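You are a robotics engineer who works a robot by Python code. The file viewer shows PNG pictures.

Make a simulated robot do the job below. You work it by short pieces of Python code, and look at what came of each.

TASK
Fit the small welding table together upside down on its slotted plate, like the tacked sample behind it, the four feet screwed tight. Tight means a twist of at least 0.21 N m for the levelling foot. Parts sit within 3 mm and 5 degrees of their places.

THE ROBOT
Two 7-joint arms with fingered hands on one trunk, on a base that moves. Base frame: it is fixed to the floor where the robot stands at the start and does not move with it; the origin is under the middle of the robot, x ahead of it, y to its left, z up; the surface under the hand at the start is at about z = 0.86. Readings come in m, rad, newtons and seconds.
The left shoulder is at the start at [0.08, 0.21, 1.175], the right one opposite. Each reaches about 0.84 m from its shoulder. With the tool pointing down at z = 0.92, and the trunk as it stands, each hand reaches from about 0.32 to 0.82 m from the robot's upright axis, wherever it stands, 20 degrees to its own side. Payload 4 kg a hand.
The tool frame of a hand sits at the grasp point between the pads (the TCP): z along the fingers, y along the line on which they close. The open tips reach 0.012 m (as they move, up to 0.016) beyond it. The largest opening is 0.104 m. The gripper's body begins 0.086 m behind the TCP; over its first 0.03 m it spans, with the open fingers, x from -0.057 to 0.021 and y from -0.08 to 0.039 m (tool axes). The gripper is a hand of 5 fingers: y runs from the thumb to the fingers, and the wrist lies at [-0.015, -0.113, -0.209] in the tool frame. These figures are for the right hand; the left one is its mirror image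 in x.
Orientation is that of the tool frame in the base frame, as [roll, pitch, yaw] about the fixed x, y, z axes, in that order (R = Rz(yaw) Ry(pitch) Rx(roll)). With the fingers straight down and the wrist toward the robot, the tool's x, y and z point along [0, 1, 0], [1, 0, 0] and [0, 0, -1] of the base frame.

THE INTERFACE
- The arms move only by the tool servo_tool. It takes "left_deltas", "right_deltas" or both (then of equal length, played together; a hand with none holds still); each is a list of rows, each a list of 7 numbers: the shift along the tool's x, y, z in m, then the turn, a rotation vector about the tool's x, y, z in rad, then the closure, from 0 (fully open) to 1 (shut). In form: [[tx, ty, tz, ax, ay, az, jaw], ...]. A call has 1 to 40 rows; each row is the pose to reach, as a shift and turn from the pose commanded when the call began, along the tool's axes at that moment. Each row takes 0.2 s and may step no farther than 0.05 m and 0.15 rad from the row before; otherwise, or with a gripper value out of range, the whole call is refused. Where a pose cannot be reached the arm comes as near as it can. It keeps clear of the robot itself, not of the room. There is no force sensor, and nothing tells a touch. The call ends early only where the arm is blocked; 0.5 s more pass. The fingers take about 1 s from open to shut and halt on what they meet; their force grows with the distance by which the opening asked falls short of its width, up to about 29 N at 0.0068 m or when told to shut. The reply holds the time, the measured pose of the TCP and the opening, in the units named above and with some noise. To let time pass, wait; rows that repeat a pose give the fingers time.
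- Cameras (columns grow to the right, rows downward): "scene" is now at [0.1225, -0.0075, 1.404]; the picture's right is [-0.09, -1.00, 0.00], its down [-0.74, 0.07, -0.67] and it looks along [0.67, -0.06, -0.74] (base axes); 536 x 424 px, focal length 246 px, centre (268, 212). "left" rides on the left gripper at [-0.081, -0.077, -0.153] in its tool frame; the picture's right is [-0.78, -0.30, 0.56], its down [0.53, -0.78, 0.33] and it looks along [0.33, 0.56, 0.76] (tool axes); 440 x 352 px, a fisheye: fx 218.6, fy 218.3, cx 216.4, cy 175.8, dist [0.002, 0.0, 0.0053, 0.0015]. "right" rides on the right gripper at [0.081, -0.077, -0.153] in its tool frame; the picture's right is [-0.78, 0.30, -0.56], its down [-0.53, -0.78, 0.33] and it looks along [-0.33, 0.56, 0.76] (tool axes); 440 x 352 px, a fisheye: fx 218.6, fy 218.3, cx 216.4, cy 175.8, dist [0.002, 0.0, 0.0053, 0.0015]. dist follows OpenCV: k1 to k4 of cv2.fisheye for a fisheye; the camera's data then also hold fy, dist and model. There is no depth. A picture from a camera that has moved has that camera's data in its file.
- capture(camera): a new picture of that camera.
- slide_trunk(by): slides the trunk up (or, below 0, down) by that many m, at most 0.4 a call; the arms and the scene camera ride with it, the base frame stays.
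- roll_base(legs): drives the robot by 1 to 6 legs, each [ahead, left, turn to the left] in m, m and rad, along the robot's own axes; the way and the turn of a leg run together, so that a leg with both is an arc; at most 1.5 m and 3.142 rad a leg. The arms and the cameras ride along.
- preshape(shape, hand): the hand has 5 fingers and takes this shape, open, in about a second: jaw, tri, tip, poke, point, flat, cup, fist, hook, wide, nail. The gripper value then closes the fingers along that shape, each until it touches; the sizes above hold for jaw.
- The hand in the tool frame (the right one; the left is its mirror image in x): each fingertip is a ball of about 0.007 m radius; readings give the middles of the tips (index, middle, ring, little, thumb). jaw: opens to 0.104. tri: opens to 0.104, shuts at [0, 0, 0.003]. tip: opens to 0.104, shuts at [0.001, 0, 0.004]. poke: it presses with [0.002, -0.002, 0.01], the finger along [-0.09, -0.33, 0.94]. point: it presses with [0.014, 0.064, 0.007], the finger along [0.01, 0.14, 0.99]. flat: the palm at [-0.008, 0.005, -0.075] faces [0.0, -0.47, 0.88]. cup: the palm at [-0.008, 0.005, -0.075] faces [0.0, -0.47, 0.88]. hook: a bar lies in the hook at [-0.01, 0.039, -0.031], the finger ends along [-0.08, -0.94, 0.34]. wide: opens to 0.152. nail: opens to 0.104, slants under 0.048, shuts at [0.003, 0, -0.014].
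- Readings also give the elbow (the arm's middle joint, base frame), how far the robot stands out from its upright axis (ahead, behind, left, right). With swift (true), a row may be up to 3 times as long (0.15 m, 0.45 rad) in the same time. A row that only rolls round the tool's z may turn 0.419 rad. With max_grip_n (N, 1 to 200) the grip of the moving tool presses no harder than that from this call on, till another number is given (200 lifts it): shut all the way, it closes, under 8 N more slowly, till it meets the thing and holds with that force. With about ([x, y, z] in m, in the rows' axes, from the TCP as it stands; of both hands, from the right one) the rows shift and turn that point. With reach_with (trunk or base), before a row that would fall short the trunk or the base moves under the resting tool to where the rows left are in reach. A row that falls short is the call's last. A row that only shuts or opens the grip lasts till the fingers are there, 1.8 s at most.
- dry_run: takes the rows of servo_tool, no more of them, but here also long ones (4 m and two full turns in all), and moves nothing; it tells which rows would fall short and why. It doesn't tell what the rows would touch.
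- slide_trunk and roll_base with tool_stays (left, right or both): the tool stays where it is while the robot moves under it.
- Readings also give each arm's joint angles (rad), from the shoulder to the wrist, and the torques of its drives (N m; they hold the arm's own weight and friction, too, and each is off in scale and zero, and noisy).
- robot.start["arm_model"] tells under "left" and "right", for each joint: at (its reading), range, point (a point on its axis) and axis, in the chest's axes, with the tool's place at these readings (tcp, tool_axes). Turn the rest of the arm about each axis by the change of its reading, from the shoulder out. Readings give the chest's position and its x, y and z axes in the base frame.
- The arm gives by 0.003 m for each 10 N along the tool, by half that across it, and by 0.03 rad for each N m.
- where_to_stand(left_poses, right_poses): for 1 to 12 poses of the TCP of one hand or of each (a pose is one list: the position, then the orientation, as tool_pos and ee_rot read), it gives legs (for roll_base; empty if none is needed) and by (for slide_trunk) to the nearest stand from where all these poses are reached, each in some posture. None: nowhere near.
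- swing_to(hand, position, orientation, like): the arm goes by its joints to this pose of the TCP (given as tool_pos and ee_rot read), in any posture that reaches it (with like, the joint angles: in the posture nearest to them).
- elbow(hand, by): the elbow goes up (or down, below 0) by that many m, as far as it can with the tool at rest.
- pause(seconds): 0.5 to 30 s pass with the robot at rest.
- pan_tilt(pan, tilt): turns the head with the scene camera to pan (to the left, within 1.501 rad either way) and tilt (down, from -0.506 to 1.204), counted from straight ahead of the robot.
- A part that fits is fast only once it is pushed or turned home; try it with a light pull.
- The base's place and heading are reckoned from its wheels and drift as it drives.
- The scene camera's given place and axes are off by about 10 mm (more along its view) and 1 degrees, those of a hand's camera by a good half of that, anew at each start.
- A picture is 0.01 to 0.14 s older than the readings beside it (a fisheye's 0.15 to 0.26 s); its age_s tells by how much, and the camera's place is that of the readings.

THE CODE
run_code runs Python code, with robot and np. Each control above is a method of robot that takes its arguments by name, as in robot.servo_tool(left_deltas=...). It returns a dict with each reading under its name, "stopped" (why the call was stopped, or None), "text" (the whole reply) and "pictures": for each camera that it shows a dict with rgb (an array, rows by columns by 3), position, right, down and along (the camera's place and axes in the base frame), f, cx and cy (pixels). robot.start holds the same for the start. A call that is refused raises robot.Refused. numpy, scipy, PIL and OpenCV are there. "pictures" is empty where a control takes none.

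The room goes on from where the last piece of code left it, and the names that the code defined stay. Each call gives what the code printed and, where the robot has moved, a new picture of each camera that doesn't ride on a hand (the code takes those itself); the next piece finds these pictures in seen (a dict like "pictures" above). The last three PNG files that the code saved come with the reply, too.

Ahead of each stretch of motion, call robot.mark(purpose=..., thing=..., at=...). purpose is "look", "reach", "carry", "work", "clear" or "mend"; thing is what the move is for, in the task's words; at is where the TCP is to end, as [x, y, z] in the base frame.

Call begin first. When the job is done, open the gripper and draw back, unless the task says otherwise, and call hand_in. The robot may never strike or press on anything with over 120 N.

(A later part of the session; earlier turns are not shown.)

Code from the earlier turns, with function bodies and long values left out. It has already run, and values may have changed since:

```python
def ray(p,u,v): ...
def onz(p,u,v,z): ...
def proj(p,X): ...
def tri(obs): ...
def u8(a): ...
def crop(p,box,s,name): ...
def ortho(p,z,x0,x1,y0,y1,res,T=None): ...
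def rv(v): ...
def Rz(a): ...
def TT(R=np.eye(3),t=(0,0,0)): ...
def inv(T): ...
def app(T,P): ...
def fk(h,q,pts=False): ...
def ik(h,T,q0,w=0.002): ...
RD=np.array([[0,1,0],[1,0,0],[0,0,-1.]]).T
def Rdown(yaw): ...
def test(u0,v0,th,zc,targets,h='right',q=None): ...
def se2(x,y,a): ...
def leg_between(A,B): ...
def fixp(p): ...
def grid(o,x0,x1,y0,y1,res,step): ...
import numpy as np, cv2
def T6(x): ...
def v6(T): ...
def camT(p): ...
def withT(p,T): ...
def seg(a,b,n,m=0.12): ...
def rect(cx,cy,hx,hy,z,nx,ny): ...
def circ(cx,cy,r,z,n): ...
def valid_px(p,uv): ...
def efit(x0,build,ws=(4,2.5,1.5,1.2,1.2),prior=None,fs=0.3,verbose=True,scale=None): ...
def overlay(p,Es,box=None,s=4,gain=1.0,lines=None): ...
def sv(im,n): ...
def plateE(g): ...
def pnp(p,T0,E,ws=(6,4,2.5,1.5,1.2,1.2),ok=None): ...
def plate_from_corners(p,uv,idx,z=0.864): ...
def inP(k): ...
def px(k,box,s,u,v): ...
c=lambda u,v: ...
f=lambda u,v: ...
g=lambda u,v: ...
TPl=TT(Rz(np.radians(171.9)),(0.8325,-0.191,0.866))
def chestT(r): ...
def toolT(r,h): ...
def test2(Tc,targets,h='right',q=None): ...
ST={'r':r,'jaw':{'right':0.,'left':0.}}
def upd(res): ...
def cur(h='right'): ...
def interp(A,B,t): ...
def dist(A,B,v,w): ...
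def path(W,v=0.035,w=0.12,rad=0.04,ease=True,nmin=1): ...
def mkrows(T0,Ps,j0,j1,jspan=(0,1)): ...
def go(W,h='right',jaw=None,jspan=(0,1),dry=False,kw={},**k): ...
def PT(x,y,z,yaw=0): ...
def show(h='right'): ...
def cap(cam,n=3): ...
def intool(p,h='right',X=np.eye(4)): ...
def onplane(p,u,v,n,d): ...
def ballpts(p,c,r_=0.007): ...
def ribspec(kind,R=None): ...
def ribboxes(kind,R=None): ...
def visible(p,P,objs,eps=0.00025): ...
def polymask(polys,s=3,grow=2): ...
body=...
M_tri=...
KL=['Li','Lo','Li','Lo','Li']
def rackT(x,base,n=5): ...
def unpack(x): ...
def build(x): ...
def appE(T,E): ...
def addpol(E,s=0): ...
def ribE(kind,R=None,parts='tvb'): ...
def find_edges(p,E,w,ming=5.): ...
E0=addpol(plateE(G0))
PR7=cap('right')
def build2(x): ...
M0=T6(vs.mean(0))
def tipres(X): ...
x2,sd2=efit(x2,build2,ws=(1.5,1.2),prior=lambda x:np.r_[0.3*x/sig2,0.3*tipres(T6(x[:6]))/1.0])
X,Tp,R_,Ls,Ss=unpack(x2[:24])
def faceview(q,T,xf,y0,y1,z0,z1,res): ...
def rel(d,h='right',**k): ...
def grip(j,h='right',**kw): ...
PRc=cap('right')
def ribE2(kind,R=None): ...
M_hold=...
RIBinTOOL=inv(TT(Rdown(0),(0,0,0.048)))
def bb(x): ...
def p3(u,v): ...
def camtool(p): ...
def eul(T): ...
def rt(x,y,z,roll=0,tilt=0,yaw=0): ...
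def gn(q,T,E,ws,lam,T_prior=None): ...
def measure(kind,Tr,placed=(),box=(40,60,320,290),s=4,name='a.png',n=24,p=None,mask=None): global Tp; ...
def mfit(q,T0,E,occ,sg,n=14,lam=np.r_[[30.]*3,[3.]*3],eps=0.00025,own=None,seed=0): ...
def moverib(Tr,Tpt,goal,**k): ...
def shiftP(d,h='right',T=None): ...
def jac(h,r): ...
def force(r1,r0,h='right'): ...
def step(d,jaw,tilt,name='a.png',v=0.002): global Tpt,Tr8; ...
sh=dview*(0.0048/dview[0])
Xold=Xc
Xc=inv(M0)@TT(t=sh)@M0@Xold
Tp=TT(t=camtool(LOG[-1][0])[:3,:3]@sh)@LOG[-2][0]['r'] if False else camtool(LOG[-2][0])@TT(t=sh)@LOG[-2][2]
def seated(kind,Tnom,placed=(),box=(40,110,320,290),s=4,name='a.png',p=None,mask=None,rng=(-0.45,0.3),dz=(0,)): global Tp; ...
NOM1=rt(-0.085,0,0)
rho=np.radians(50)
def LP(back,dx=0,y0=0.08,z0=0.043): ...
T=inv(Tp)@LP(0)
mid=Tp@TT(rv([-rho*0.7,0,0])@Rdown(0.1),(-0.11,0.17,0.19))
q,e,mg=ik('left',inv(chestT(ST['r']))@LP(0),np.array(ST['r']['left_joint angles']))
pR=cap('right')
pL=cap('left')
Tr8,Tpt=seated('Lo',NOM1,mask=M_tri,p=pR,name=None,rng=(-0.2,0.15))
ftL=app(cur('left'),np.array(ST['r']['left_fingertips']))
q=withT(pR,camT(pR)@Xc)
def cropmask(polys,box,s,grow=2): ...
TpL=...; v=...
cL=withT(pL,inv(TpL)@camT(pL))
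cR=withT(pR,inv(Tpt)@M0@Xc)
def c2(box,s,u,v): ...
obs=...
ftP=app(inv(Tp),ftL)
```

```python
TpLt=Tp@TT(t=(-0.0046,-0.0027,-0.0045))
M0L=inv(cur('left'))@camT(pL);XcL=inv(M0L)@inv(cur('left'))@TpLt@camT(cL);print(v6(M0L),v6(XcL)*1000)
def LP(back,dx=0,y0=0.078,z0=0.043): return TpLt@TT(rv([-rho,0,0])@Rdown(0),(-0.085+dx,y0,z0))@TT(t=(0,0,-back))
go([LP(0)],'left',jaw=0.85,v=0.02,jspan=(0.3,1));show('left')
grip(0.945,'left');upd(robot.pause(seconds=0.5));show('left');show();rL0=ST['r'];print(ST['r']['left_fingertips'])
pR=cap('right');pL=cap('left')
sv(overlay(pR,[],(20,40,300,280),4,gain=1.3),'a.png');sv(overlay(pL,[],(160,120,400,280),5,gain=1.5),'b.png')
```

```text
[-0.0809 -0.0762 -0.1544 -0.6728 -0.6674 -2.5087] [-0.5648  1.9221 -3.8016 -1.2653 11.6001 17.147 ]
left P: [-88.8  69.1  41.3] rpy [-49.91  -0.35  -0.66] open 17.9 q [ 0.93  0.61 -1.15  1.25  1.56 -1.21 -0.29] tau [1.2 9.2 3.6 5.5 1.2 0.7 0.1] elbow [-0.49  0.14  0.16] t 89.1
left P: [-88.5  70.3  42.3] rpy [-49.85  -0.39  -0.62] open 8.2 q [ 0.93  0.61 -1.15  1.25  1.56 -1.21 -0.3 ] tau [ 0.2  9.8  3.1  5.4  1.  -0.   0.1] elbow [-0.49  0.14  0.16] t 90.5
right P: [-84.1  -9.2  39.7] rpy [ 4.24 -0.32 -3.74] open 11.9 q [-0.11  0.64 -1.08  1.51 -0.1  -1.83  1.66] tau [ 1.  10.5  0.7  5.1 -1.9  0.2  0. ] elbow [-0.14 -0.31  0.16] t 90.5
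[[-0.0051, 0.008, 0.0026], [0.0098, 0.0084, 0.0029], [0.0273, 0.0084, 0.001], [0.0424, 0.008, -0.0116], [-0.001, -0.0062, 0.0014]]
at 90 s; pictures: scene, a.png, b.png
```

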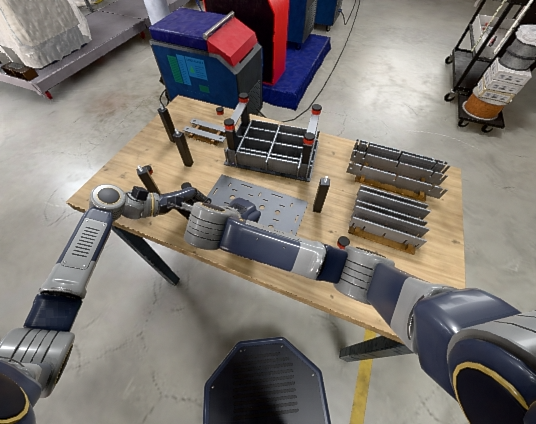

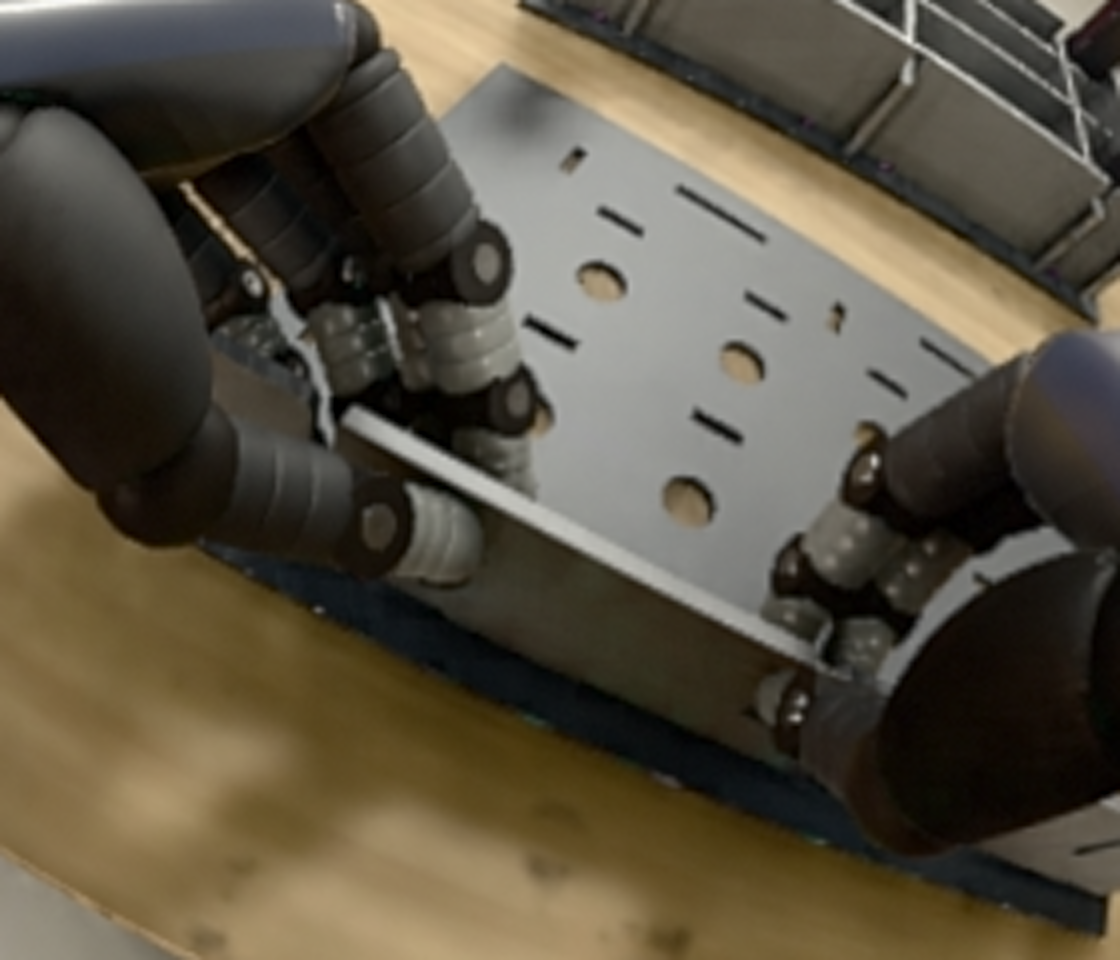

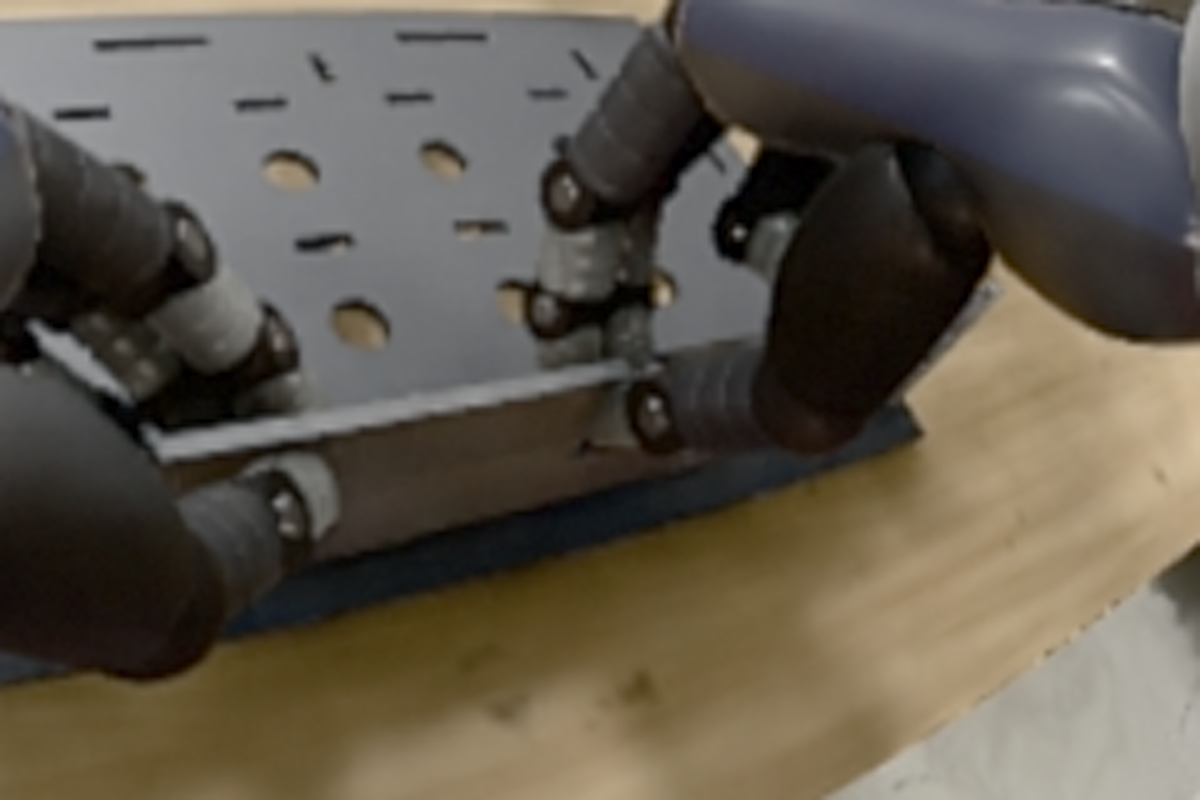

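```python
ML_in_R=cropmask([[(-80,-160),(400,-160),(400,50),(520,260),(540,500),(480,590),(380,590),(100,560),(-80,400)]],(20,40),4)
def both(name='a.png'):
    global pR,pL,Tr8,Tpt
    pR=cap('right');pL=cap('left');show();show('left');print('F right',force(ST['r'],rL0),'F left',force(ST['r'],rL0,'left'),'L tips',(np.array(ST['r']['left_fingertips'])[[0,1,2,4]]*1000).round(1).tolist())
    Tr8,Tpt=seated('Lo',NOM1,mask=M_tri|ML_in_R,p=pR,name=None,rng=(-0.35,0.3))
    sv(np.hstack([overlay(pR,[],(100,130,270,270),4,gain=1.5),overlay(pL,[],(190,130,360,270),4,gain=1.5)]),name)
both('b.png')
go([cur()],jaw=0.68,nmin=5);upd(robot.pause(seconds=0.5))
both()
```

```text
right P: [-84.1  -9.2  39.7] rpy [ 4.24 -0.32 -3.74] open 11.9 q [-0.11  0.64 -1.08  1.51 -0.1  -1.83  1.66] tau [ 1.  10.5  0.7  5.1 -1.9  0.2  0. ] elbow [-0.14 -0.31  0.16] t 90.5
left P: [-88.5  70.3  42.3] rpy [-49.85  -0.39  -0.62] open 8.2 q [ 0.93  0.61 -1.15  1.25  1.56 -1.21 -0.3 ] tau [ 0.2  9.8  3.1  5.4  1.  -0.   0.1] elbow [-0.49  0.14  0.16] t 90.5
F right [0. 0. 0.] F left [0. 0. 0.] L tips [[-5.1, 8.0, 2.6], [9.8, 8.4, 2.9], [27.3, 8.4, 1.0], [-1.0, -6.2, 1.4]]
81 pts 0.13 px score 371 | 235 pts 0.21 px score 1086 | in hand [ -3.4   2.   13.7 -74.4  19.9  53.3] plate [ -1.3  -6.8   4.9   0.4  -1.3 -11.3] 
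  RIB vs its place [ 0.4  1.5  0.7 -3.3 13.8 -0.9] tips [[6.3, 5.3, 0.0], [-8.5, 6.6, -0.2], [0.5, -4.2, -0.5]]
off target (tool axes) [ 0.0007  0.0078 -0.0006 -0.0145 -0.0041  0.0069]
right P: [-77.7 -10.4  42.2] rpy [ 4.13 -1.12 -4.08] open 32.6 q [-0.1   0.64 -1.08  1.5  -0.12 -1.83  1.65] tau [-2.5  5.8 -1.4  6.5  1.9  1.  -0. ] elbow [-0.14 -0.32  0.16] t 93.1
left P: [-91.1  68.9  42.1] rpy [-49.79  -0.1   -0.85] open 4.0 q [ 0.94  0.61 -1.15  1.25  1.56 -1.22 -0.29] tau [-1.4  9.7  4.2  5.9  1.8  1.9  0.2] elbow [-0.49  0.14  0.16] t 93.1
F right [-12.8   3.1  -6.2] F left [10.5 -1.3 -0.1] L tips [[-5.9, 9.7, 3.9], [11.1, 9.3, 3.2], [28.3, 10.3, 0.3], [1.6, -15.2, 3.8]]
143 pts 0.35 px score 460 | 246 pts 0.22 px score 1137 | in hand [ -13.9    5.5   16.3  -33.2 -234.4   68.4] plate [ -2.7  -5.8   4.4   3.7   0.  -10.1] 
  RIB vs its place [  -2.2    4.3    5.8   35.4 -257.7    9. ] tips [[8.9, 23.0, 4.4], [-8.4, 22.7, 4.5], [-0.3, -22.1, 3.0]]
at 93 s; pictures: scene, b.png, a.png
```

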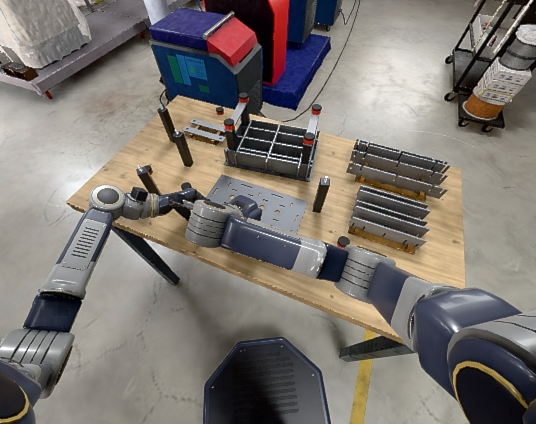

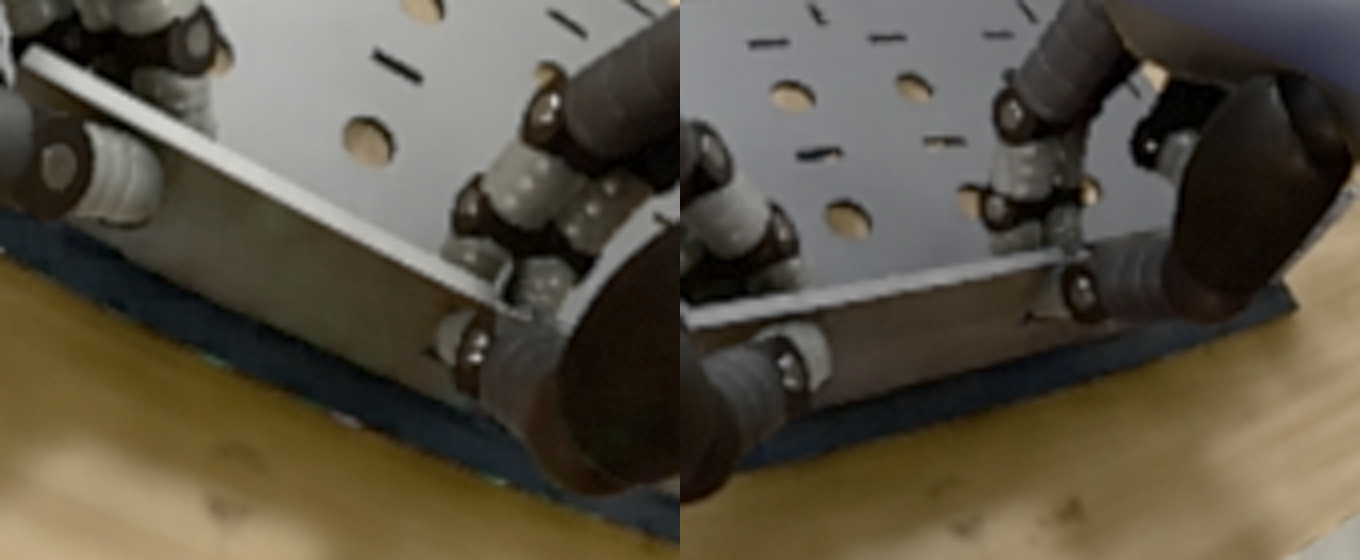

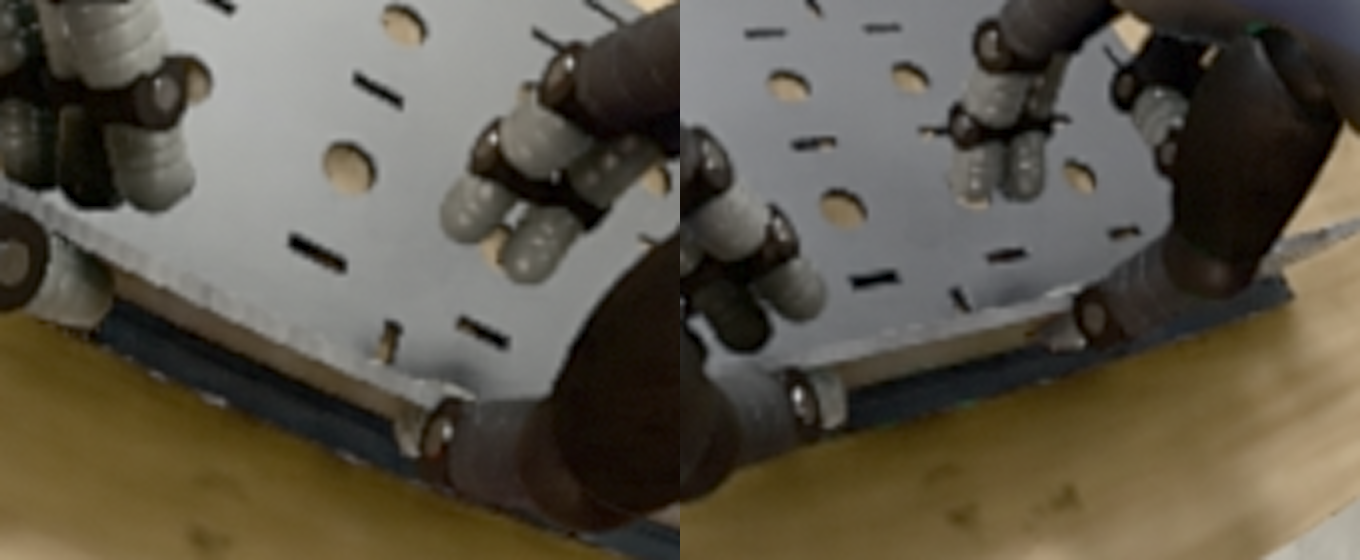

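```python
go([shiftP((0.008,0,-0.001),'left')],'left',v=0.003)
def yawabout(T,c,a): return TT(t=c)@TT(Rz(a))@TT(t=-c)@T
A=cur();c=app(A,ST['r']['right_fingertips'][4])
Ps=[yawabout(A,c,a) for a in(0.08,0.18,0.28,0.35,0.28,0.16,0.04,-0.06,-0.1,-0.05,0)]
upd(robot.servo_tool(right_deltas=mkrows(A,Ps,0.68,0.68)))
both()
```

```text
off target (tool axes) [ 0.0009 -0.0021 -0.0007  0.0052 -0.002  -0.    ]
right P: [-81.7  -8.9  38.5] rpy [ 4.13 -0.55 -3.3 ] open 35.1 q [-0.11  0.64 -1.09  1.51 -0.11 -1.83  1.65] tau [ 0.7  8.9  0.6  5.9 -1.1  0.   0.1] elbow [-0.14 -0.32  0.16] t 97.6
left P: [-80.3  70.   41. ] rpy [-49.96  -0.24  -0.5 ] open 5.2 q [ 0.89  0.63 -1.13  1.22  1.57 -1.2  -0.3 ] tau [0.7 9.8 3.5 4.9 0.8 0.1 0. ] elbow [-0.48  0.14  0.16] t 97.6
F right [-3.5 -1.1  0.3] F left [ 0.2  1.2 -0.6] L tips [[-6.1, 7.0, 3.2], [10.5, 10.0, 4.2], [28.3, 10.3, 0.3], [-0.6, -9.9, 3.0]]
78 pts 0.13 px score 373 | 225 pts 0.22 px score 1042 | in hand [ -4.   -0.7  13.  -68.1 156.6  42.7] plate [ -2.9  -5.3   4.6  -1.4  -0.6 -15. ] 
  RIB vs its place [  0.9  -1.5  -0.8   2.3 144.5   1.3] tips [[8.9, 23.0, 4.4], [-8.4, 22.7, 4.5], [0.2, -24.9, 3.5]]
at 98 s; pictures: scene, a.png
```

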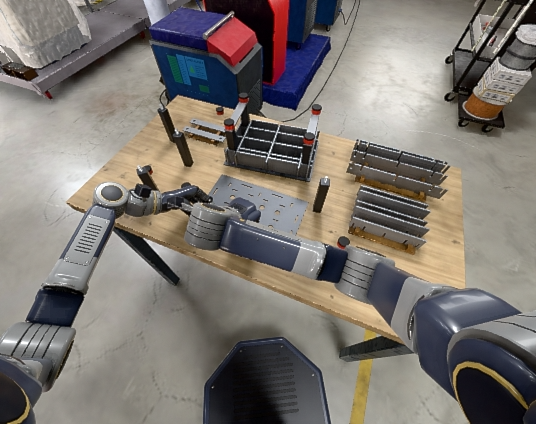

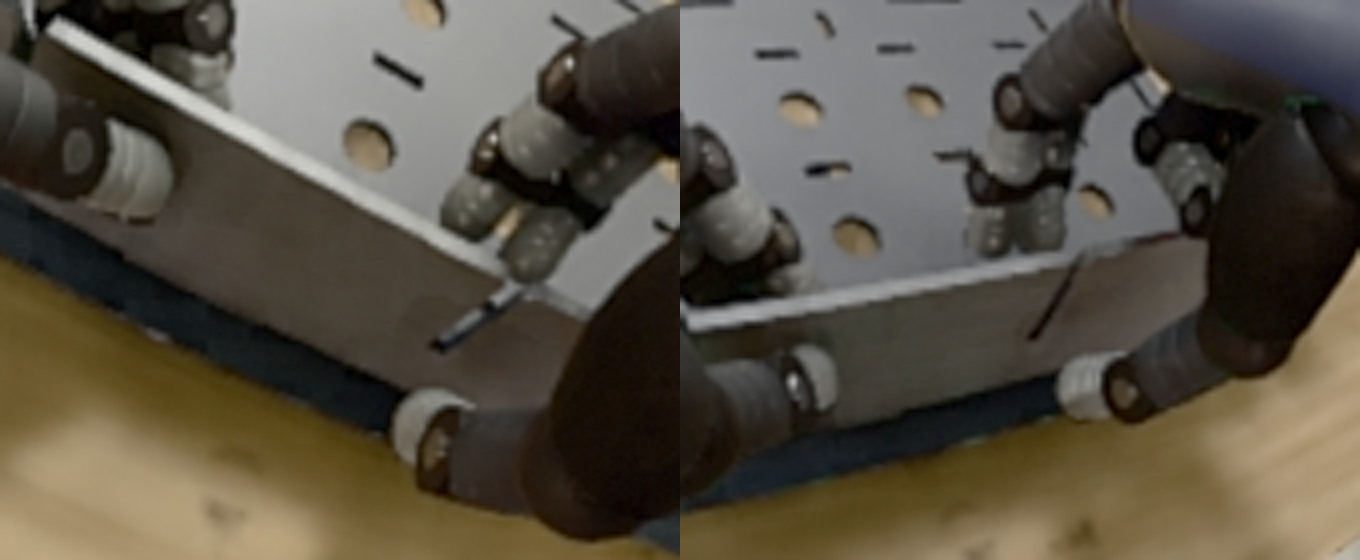

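```python
M_30=polymask([body+[(830,760),(760,780),(700,750),(610,750),(590,715),(600,680),(650,670),(720,670),(750,600),(690,605),(625,565),(640,510),(690,480),(705,440),(760,415)]])
M_tri=M_tri|M_30
robot.mark(purpose='work',thing='first tall long rib',at=list(shiftP((-0.0065,0,0),'left')[:3,3]))
go([shiftP((-0.0068,0,0),'left')],'left',v=0.002)
both()
```

```text
off target (tool axes) [-0.0005 -0.0001  0.002  -0.      0.      0.    ]
right P: [-81.5  -8.8  38.5] rpy [ 4.13 -0.55 -3.41] open 35.1 q [-0.11  0.64 -1.09  1.51 -0.11 -1.83  1.65] tau [ 0.6  9.5  0.1  5.6 -1.  -0.1 -0. ] elbow [-0.14 -0.32  0.16] t 99.2
left P: [-87.2  68.1  40.1] rpy [-49.96  -0.24  -0.5 ] open 7.1 q [ 0.92  0.61 -1.14  1.25  1.56 -1.21 -0.3 ] tau [ 1.   9.   2.8  5.8  1.   0.  -0. ] elbow [-0.48  0.14  0.16] t 99.2
F right [-3.7 -1.8  0.2] F left [-0.1  0.2  0. ] L tips [[-5.6, 9.9, 4.9], [10.5, 10.0, 4.2], [28.3, 10.3, 0.3], [-0.6, -10.7, 2.9]]
52 pts 0.26 px score 237 | 228 pts 0.25 px score 1057 | in hand [ -4.8  -1.2  12.7 -64.3  29.5  47.5] plate [ -3.2  -5.3   4.8  -1.9  -0.5 -15.6] 
  RIB vs its place [ 0.5 -1.9 -1.3  6.8 17.1  6. ] tips [[8.9, 23.0, 4.4], [-8.4, 22.7, 4.5], [0.2, -24.9, 3.5]]
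at 99 s; pictures: scene, a.png
```

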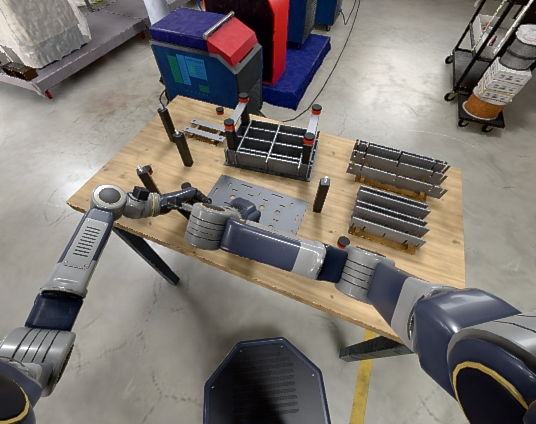

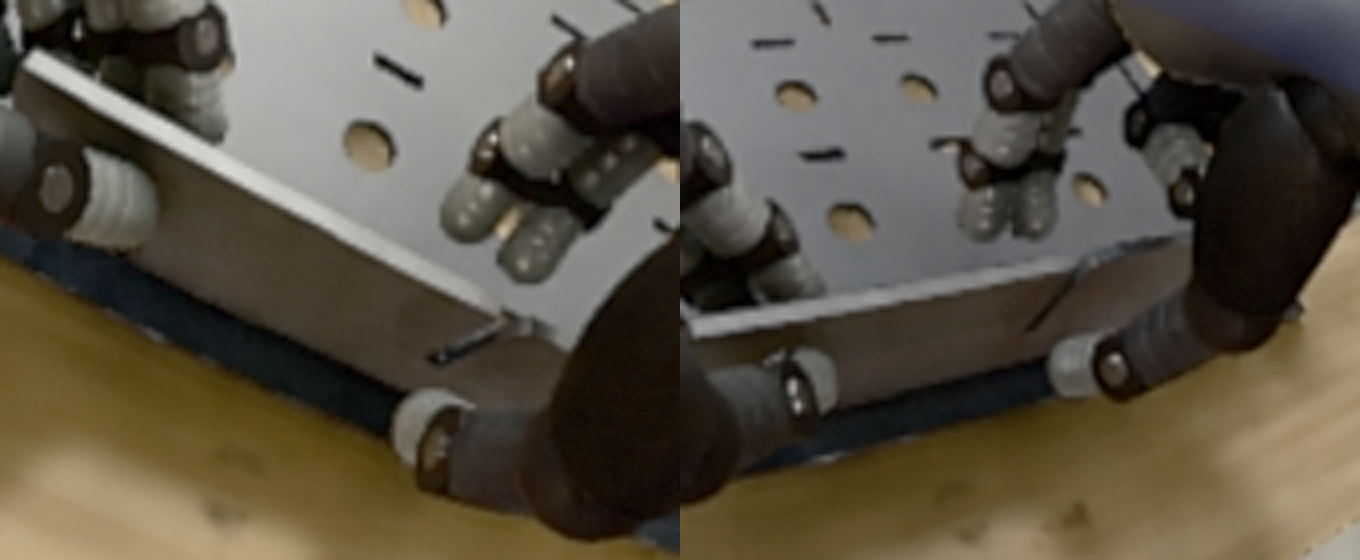

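```python
robot.mark(purpose='clear',thing='first tall long rib',at=list(PT(-0.24,0.33,0.27)[:3,3]))
go([cur('left')],'left',jaw=0.72,nmin=4)
pR=cap('right');Tr8,Tpt=seated('Lo',NOM1,mask=M_tri|ML_in_R,p=pR,name=None,rng=(-0.35,0.3))
lean=eul(inv(Tpt@NOM1)@Tr8)[4]
if abs(lean)<50:
    go([cur('left')@TT(t=(0,0,-0.085)),Tp@TT(rv([-0.4,0,0])@Rdown(0),(-0.16,0.22,0.22)),PT(-0.24,0.33,0.27)],'left',rad=0.05);show('left')
    Tr8,Tpt=seated('Lo',NOM1,mask=M_tri,rng=(-0.35,0.3),box=(20,60,320,290))
```

```text
55 pts 0.19 px score 249 | 220 pts 0.22 px score 1007 | in hand [ -5.8   0.1  13.7 -55.3  33.   50.7] plate [ -3.5  -5.1   5.   -3.2  -0.3 -17.3] 
  RIB vs its place [-0.1 -0.9 -0.5 17.1 20.1 11. ] tips [[8.9, 23.0, 4.4], [-8.4, 22.7, 4.5], [0.2, -24.9, 3.5]]
left P: [-240.7  331.4  270.1] rpy [-0.11  0.15 -0.05] open 30.8 q [ 1.34  1.28 -0.94  1.54  1.48 -1.57 -0.41] tau [ 0.8 12.7  4.8  1.8  0.3  0.7  0.1] elbow [-0.58  0.24  0.31] t 104.3
216 pts 0.17 px score 1074 | 294 pts 0.30 px score 1328 | in hand [ -4.3  -0.7  13.  -68.3  16.5  44.7] plate [ -2.3  -5.6   3.8   1.6  -3.6 -10.3] 
  RIB vs its place [ 0.1 -0.5  0.3 -0.7  7.3 -2.1] tips [[8.9, 23.0, 4.4], [-8.4, 22.7, 4.5], [0.2, -24.9, 3.5]]
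at 104 s; pictures: scene, a.png
```

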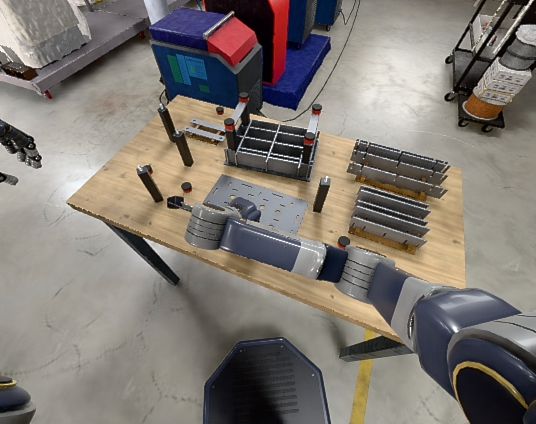

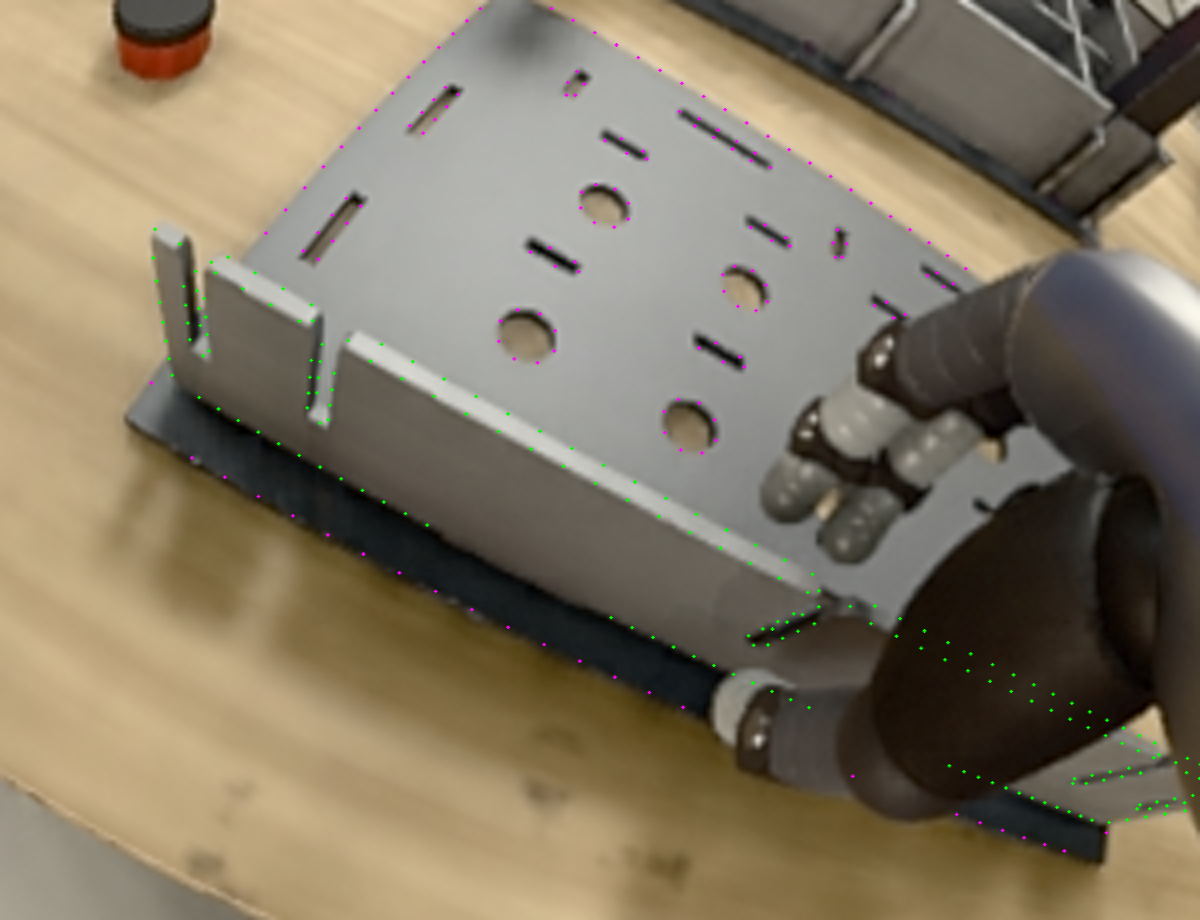

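```python
placed=[('Lo',NOM1)]
def rackfit(p,kinds,base,idx,mask=None,n=8,name=None,box=(30,60,320,300)):
    """base: pose of the rack's first rib (base frame); returns it refitted, and in the tool frame"""
    p['mask']=M_tri if mask is None else mask;qt=withT(p,M0@Xc);T0=inv(camtool(p))@base
    Es=[appE(TT(t=(0.03*i,0,0)),ribE2(kinds[i])) for i in idx]
    Es=[E[(E[:,2]>0.018)] for E in Es];E=np.vstack(Es)
    B=np.vstack([ribboxes(kinds[i])+np.array([0.03*i,0,0]*2) for i in idx])
    T,v,s=mfit(qt,T0,E,[],np.r_[[0.002]*3,[0.005]*3],n=n,own=B,lam=np.r_[[30.]*3,[150.,150.,60.]])
    if name: sv(overlay(qt,[appE(T,E)[v][::2]],box,4,gain=1.3),name)
    print('rack',s,eul(inv(TPl)@camtool(p)@T))
    return camtool(p)@T,T
RL=camtool(PR7)@TT(t=sh)@inv(camtool(PR7))@camT(PR7)@Xold@inv(camT(PR7)@Xold@T6(x2[42:48]))@Ls[0]@TT(t=(0,0,0.0055))
RL,_=rackfit(PR7,KL,RL,range(5),n=30)
RLb,_=rackfit(PRc,KL,RL,[0,2,3,4],mask=M_hold|cropmask([[(190,250),(420,380),(900,690),(1330,930),(1330,990),(1200,985),(640,715),(200,440)]],(20,50),4.5),n=30)
DEL=0.0048
def grasp_pose(Trib,kind,depth=0.010,dl=DEL):
    H=ribspec(kind)[1];return Trib@TT(Rdown(0),(0,dl,H-depth+0.003))
G=grasp_pose(RL,'Li');print(eul(inv(TPl)@G@TT(RD.T)))
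robot.mark(purpose='clear',thing='first tall long rib',at=list(PT(-0.08,-0.01,0.12)[:3,3]))
robot.mark(purpose='reach',thing='first low long rib',at=list(G[:3,3]))
W=[shiftP((0,0,0.075)),PT(0.08,-0.19,0.20),G@TT(t=(0,0,-0.10)),G@TT(t=(0,0,-0.03))]
print(go(W,rad=[0.03,0.12,0.05],dry=True))
go(W,rad=[0.03,0.12,0.05],jaw=0.82,jspan=(0.3,0.7),v=0.04);show()
p=cap('right');RL,Tt=rackfit(p,KL,RL,[0,2,3,4],name='a.png',n=30);print(eul(grasp_pose(Tt,'Li')))
```

```text
rack 988 pts 0.27 px score 4512 [ 259.8 -376.9   10.8    3.6   -3.   -12.2]
rack 531 pts 0.27 px score 2283 [ 259.2 -376.3   12.2    2.9   -1.6  -14.4]
[ 259.8 -372.2   47.8    3.6   -3.   -12.2]
every row is in reach
right fingertips at the last pose, as now bent (base frame): [[0.604, 0.209, 0.938], [0.608, 0.227, 0.938], [0.64, 0.239, 0.998], [0.643, 0.249, 1.004], [0.654, 0.211, 0.939]]
right P: [ 258.9 -374.    77.5] rpy [ 0.34  0.09 -0.68] open 19.0 q [ 0.67  0.67 -0.31  1.3   0.11 -1.3   0.16] tau [ 0.2 12.  -0.4  7.1 -0.3  0.9  0.1] elbow [-0.13 -0.43  0.16] t 108.7
rack 629 pts 0.23 px score 3025 [ 260.9 -376.7   10.5    5.3   -5.6  -10.2]
[ 0.7  2.9 28.2 -7.3 -3.2 -1. ]
at 109 s; pictures: scene, a.png
```

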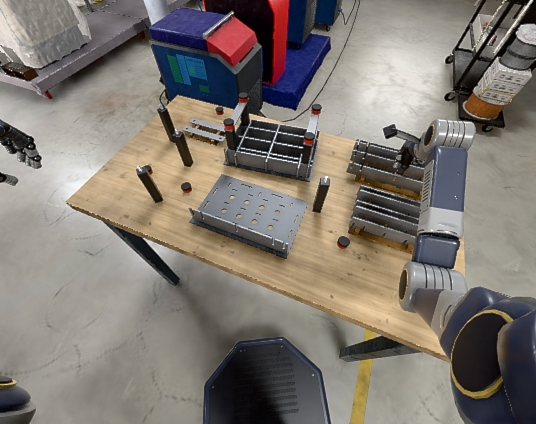

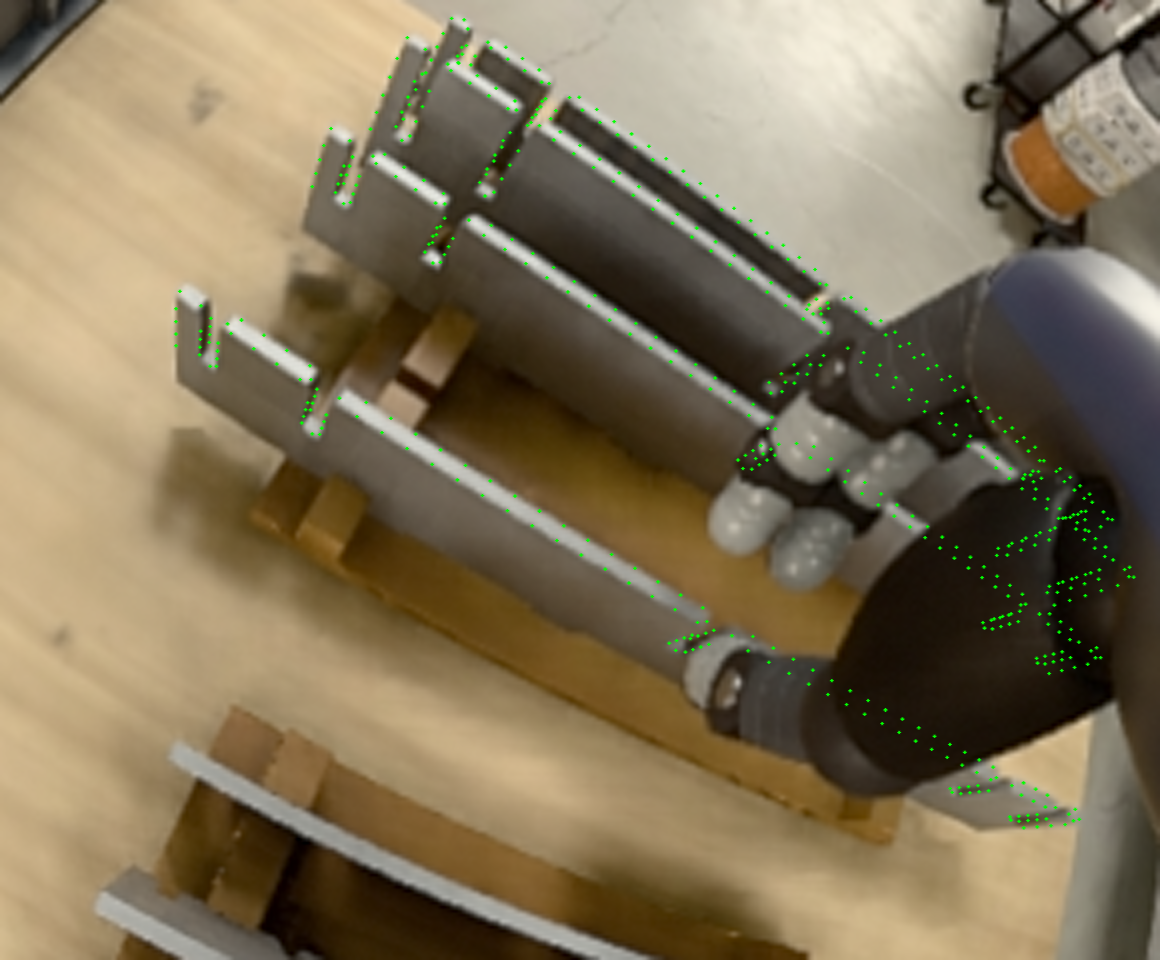

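```python
def descend(Tt,i,kind,idx,kinds,base,depth=0.010,dl=DEL):
    g=grasp_pose(Tt@TT(t=(0.03*i,0,0)),kind,depth,dl);A=cur()
    go([A@g@TT(t=(0,0,-0.017)),A@g],v=0.02,rad=0.008)
    p=cap('right',2);b,Tt=rackfit(p,kinds,base,idx,n=10);g=grasp_pose(Tt@TT(t=(0.03*i,0,0)),kind,depth,dl);print('left to go',eul(g));show()
    return g
g=descend(Tt,0,'Li',[0,2,3,4],KL,RL)
```

```text
rack 600 pts 0.24 px score 2873 [ 259.9 -376.3   10.5    3.2   -3.5   -9.5]
left to go [-0.4 -1.6  1.4  4.4  3.9  0.1]
right P: [ 260.8 -372.1   48.2] rpy [-0.06 -0.38 -0.56] open 19.0 q [ 0.66  0.64 -0.32  1.24  0.09 -1.2   0.16] tau [ 0.6 11.9 -1.   7.2 -0.2  1.   0.1] elbow [-0.14 -0.43  0.16] t 109.9
at 110 s; pictures: scene
```

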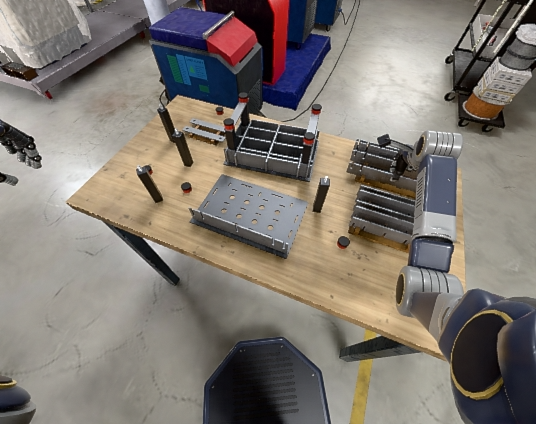

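```python
def inhand(kind,Tr,p=None,name='a.png',n=60,occ=()):
    p=p or cap('right');p['mask']=M_hold;qt=withT(p,M0@Xc);E=ribE2(kind)
    Tr,vis,s1=mfit(qt,Tr,E,list(occ),np.r_[[0.0015]*3,0.03,0.04,0.015],n=n,own=ribboxes(kind))
    print(s1,'in hand',eul(inv(RIBinTOOL)@Tr),'tips',(np.array(p['r']['right_fingertips'])[[0,1,4]]*1000).round(1).tolist(),'open',p['r']['right_gripper_width'])
    if name: sv(overlay(qt,[appE(Tr,E)[vis][::2]],(40,80,320,290),4,gain=1.3),name)
    return Tr
grip(1.0,max_grip_n=12);show();print(ST['r']['right_fingertips'])
robot.mark(purpose='carry',thing='first low long rib',at=list(app(Tp,[0.055,0.005,0.037])))
go([shiftP((0,0,0.03))],v=0.012);show()
Tr=inhand('Li',inv(TT(Rdown(0),(0,DEL,0.038))))
```

```text
right P: [ 261.9 -372.2   47.6] rpy [-0.06 -0.49 -0.56] open 0.9 q [ 0.66  0.64 -0.32  1.24  0.1  -1.2   0.16] tau [ 1.1 12.5 -0.   7.8 -0.3  1.2  0. ] elbow [-0.14 -0.43  0.16] t 111.4
[[0.0082, 0.005, 0.0053], [-0.0088, 0.0068, 0.0035], [-0.0255, -0.0074, -0.0593], [-0.0357, -0.0078, -0.0658], [-0.0004, -0.0078, 0.002]]
right P: [ 263.5 -372.9   77.6] rpy [ 0.06 -0.49 -0.56] open 0.2 q [ 0.65  0.67 -0.31  1.29  0.1  -1.29  0.16] tau [ 0.3 13.8 -0.4  8.5 -0.4  1.4  0. ] elbow [-0.13 -0.44  0.16] t 113.3
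294 pts 0.19 px score 1471 in hand [-3.1 -3.9 11.  30.8 52.7 -8.2] tips [[8.2, 5.0, 5.3], [-8.8, 6.8, 3.5], [-0.3, -9.2, 1.6]] open 0.0002
at 113 s; pictures: scene, a.png
```

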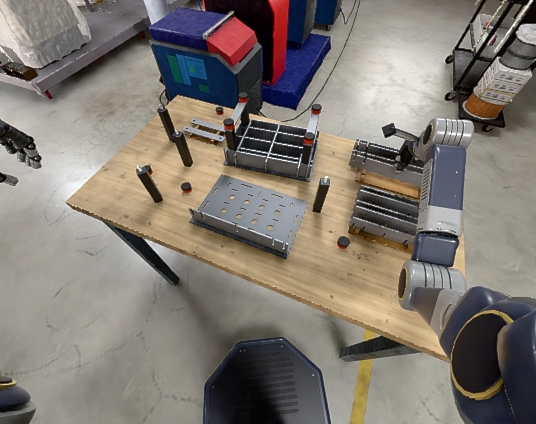

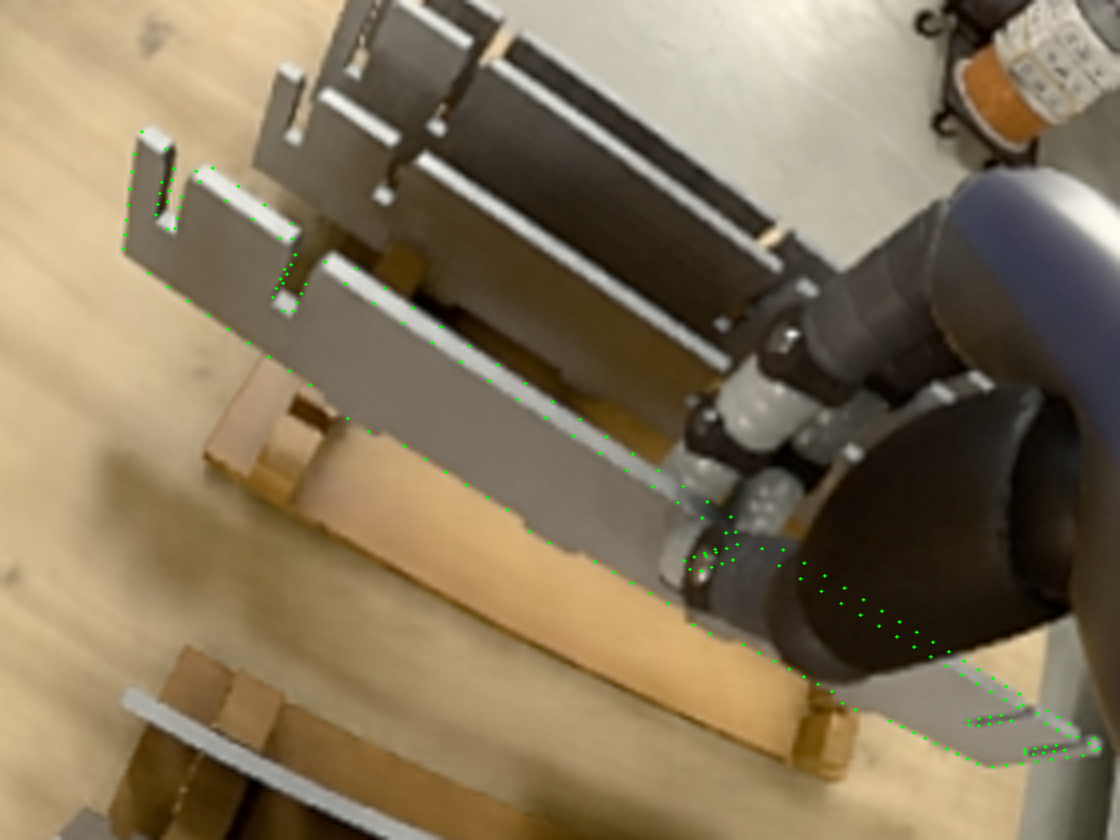

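```python
NOM=rt(0.055,0,0)
hov=Tp@NOM@rt(0,0,0.012,0,0.03,0)@inv(Tr)
W=[shiftP((0,0,0.05)),PT(0.02,-0.374,0.128),PT(0.025,-0.03,0.10),hov@TT(t=(0,0,-0.015)),hov]
print(go(W,rad=[0.015,0.07,0.04,0.01],dry=True)[:60])
go(W,rad=[0.015,0.07,0.04,0.01],v=0.038);show()
Tr,Tpt=measure('Li',Tr,placed,n=80)
```

```text
every row is in reach
right fingertips at the last pose, as 
off target (tool axes) [ 0.0009 -0.0007 -0.0028  0.0046  0.0042  0.0051]
right P: [54.  -0.3 55.7] rpy [-1.43 -1.24 -0.42] open 0.2 q [-0.17  0.74 -0.66  1.2  -0.21 -1.61  1.2 ] tau [ 0.1 14.1  0.2  7.  -1.4  0.5  0. ] elbow [-0.14 -0.29  0.18] t 118.4
308 pts 0.15 px score 1497 | 359 pts 0.25 px score 1404 | in hand [ -4.3  -1.7  10.3  93.9  81.8 -18.4] plate [ -2.4  -4.    5.2   6.6  -2.6 -14.9] 
  RIB ON PLATE [ 52.9   2.1  12.7  61.9  60.8 -10.7] tips [[8.2, 5.0, 5.3], [-8.8, 6.8, 3.5], [-0.2, -7.7, 2.0]]
at 118 s; pictures: scene, a.png
```

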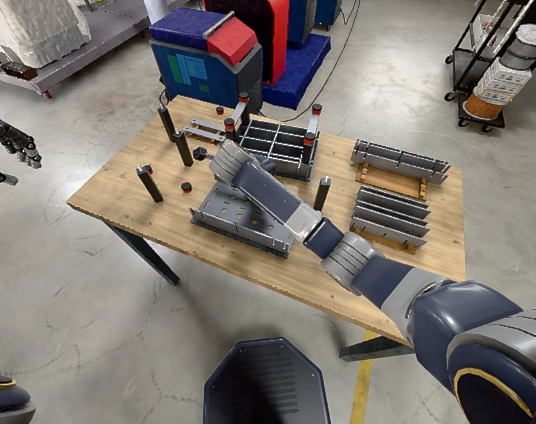

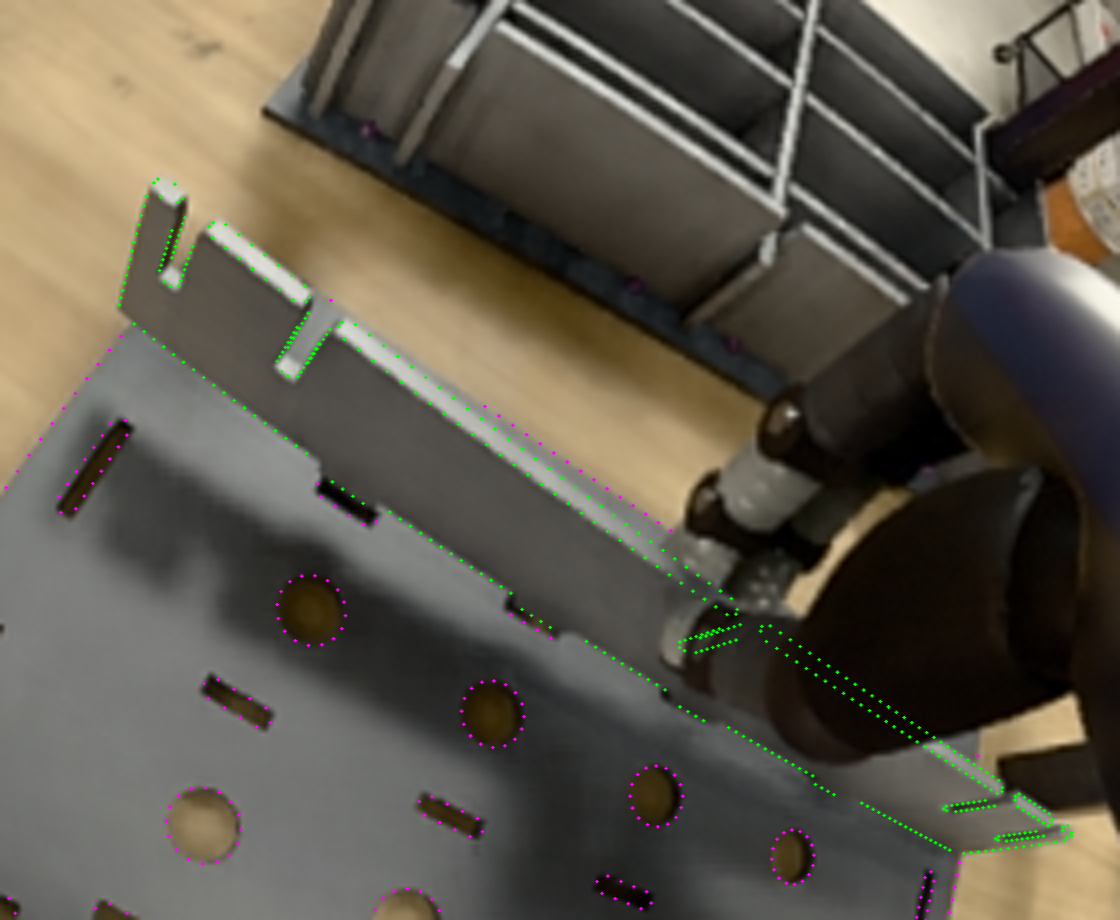

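```python
moverib(Tr,Tpt,NOM@rt(0.0,0,0.0065,-0.005,0.06,0),v=0.005,w=0.04,kw=dict(max_grip_n=18));show()
Tr,Tpt=measure('Li',Tr,placed,n=60,box=(40,100,320,290))
```

```text
asked [  0.6   1.9   6.5   0.  -66.6 -12.1] got [  0.6   2.4   5.2  -4.3 -66.7 -14.7]
right P: [56.5  0.2 50.5] rpy [-5.27 -1.46  0.43] open 0.1 q [-0.2   0.77 -0.67  1.13 -0.21 -1.62  1.18] tau [ 0.6 14.9 -0.   6.9 -1.6  0.3  0.1] elbow [-0.13 -0.28  0.18] t 119.5
309 pts 0.15 px score 1518 | 365 pts 0.30 px score 1406 | in hand [ -4.6  -0.   10.2 126.6  86.6  33.9] plate [ -1.5  -2.8   3.5  -0.4  -9.3 -13.7] 
  RIB ON PLATE [55.1  1.   6.7 34.2 70.5 56.9] tips [[9.5, 3.9, 4.4], [-8.5, 5.7, 3.9], [-0.2, -7.7, 2.0]]
at 120 s; pictures: scene, a.png
```

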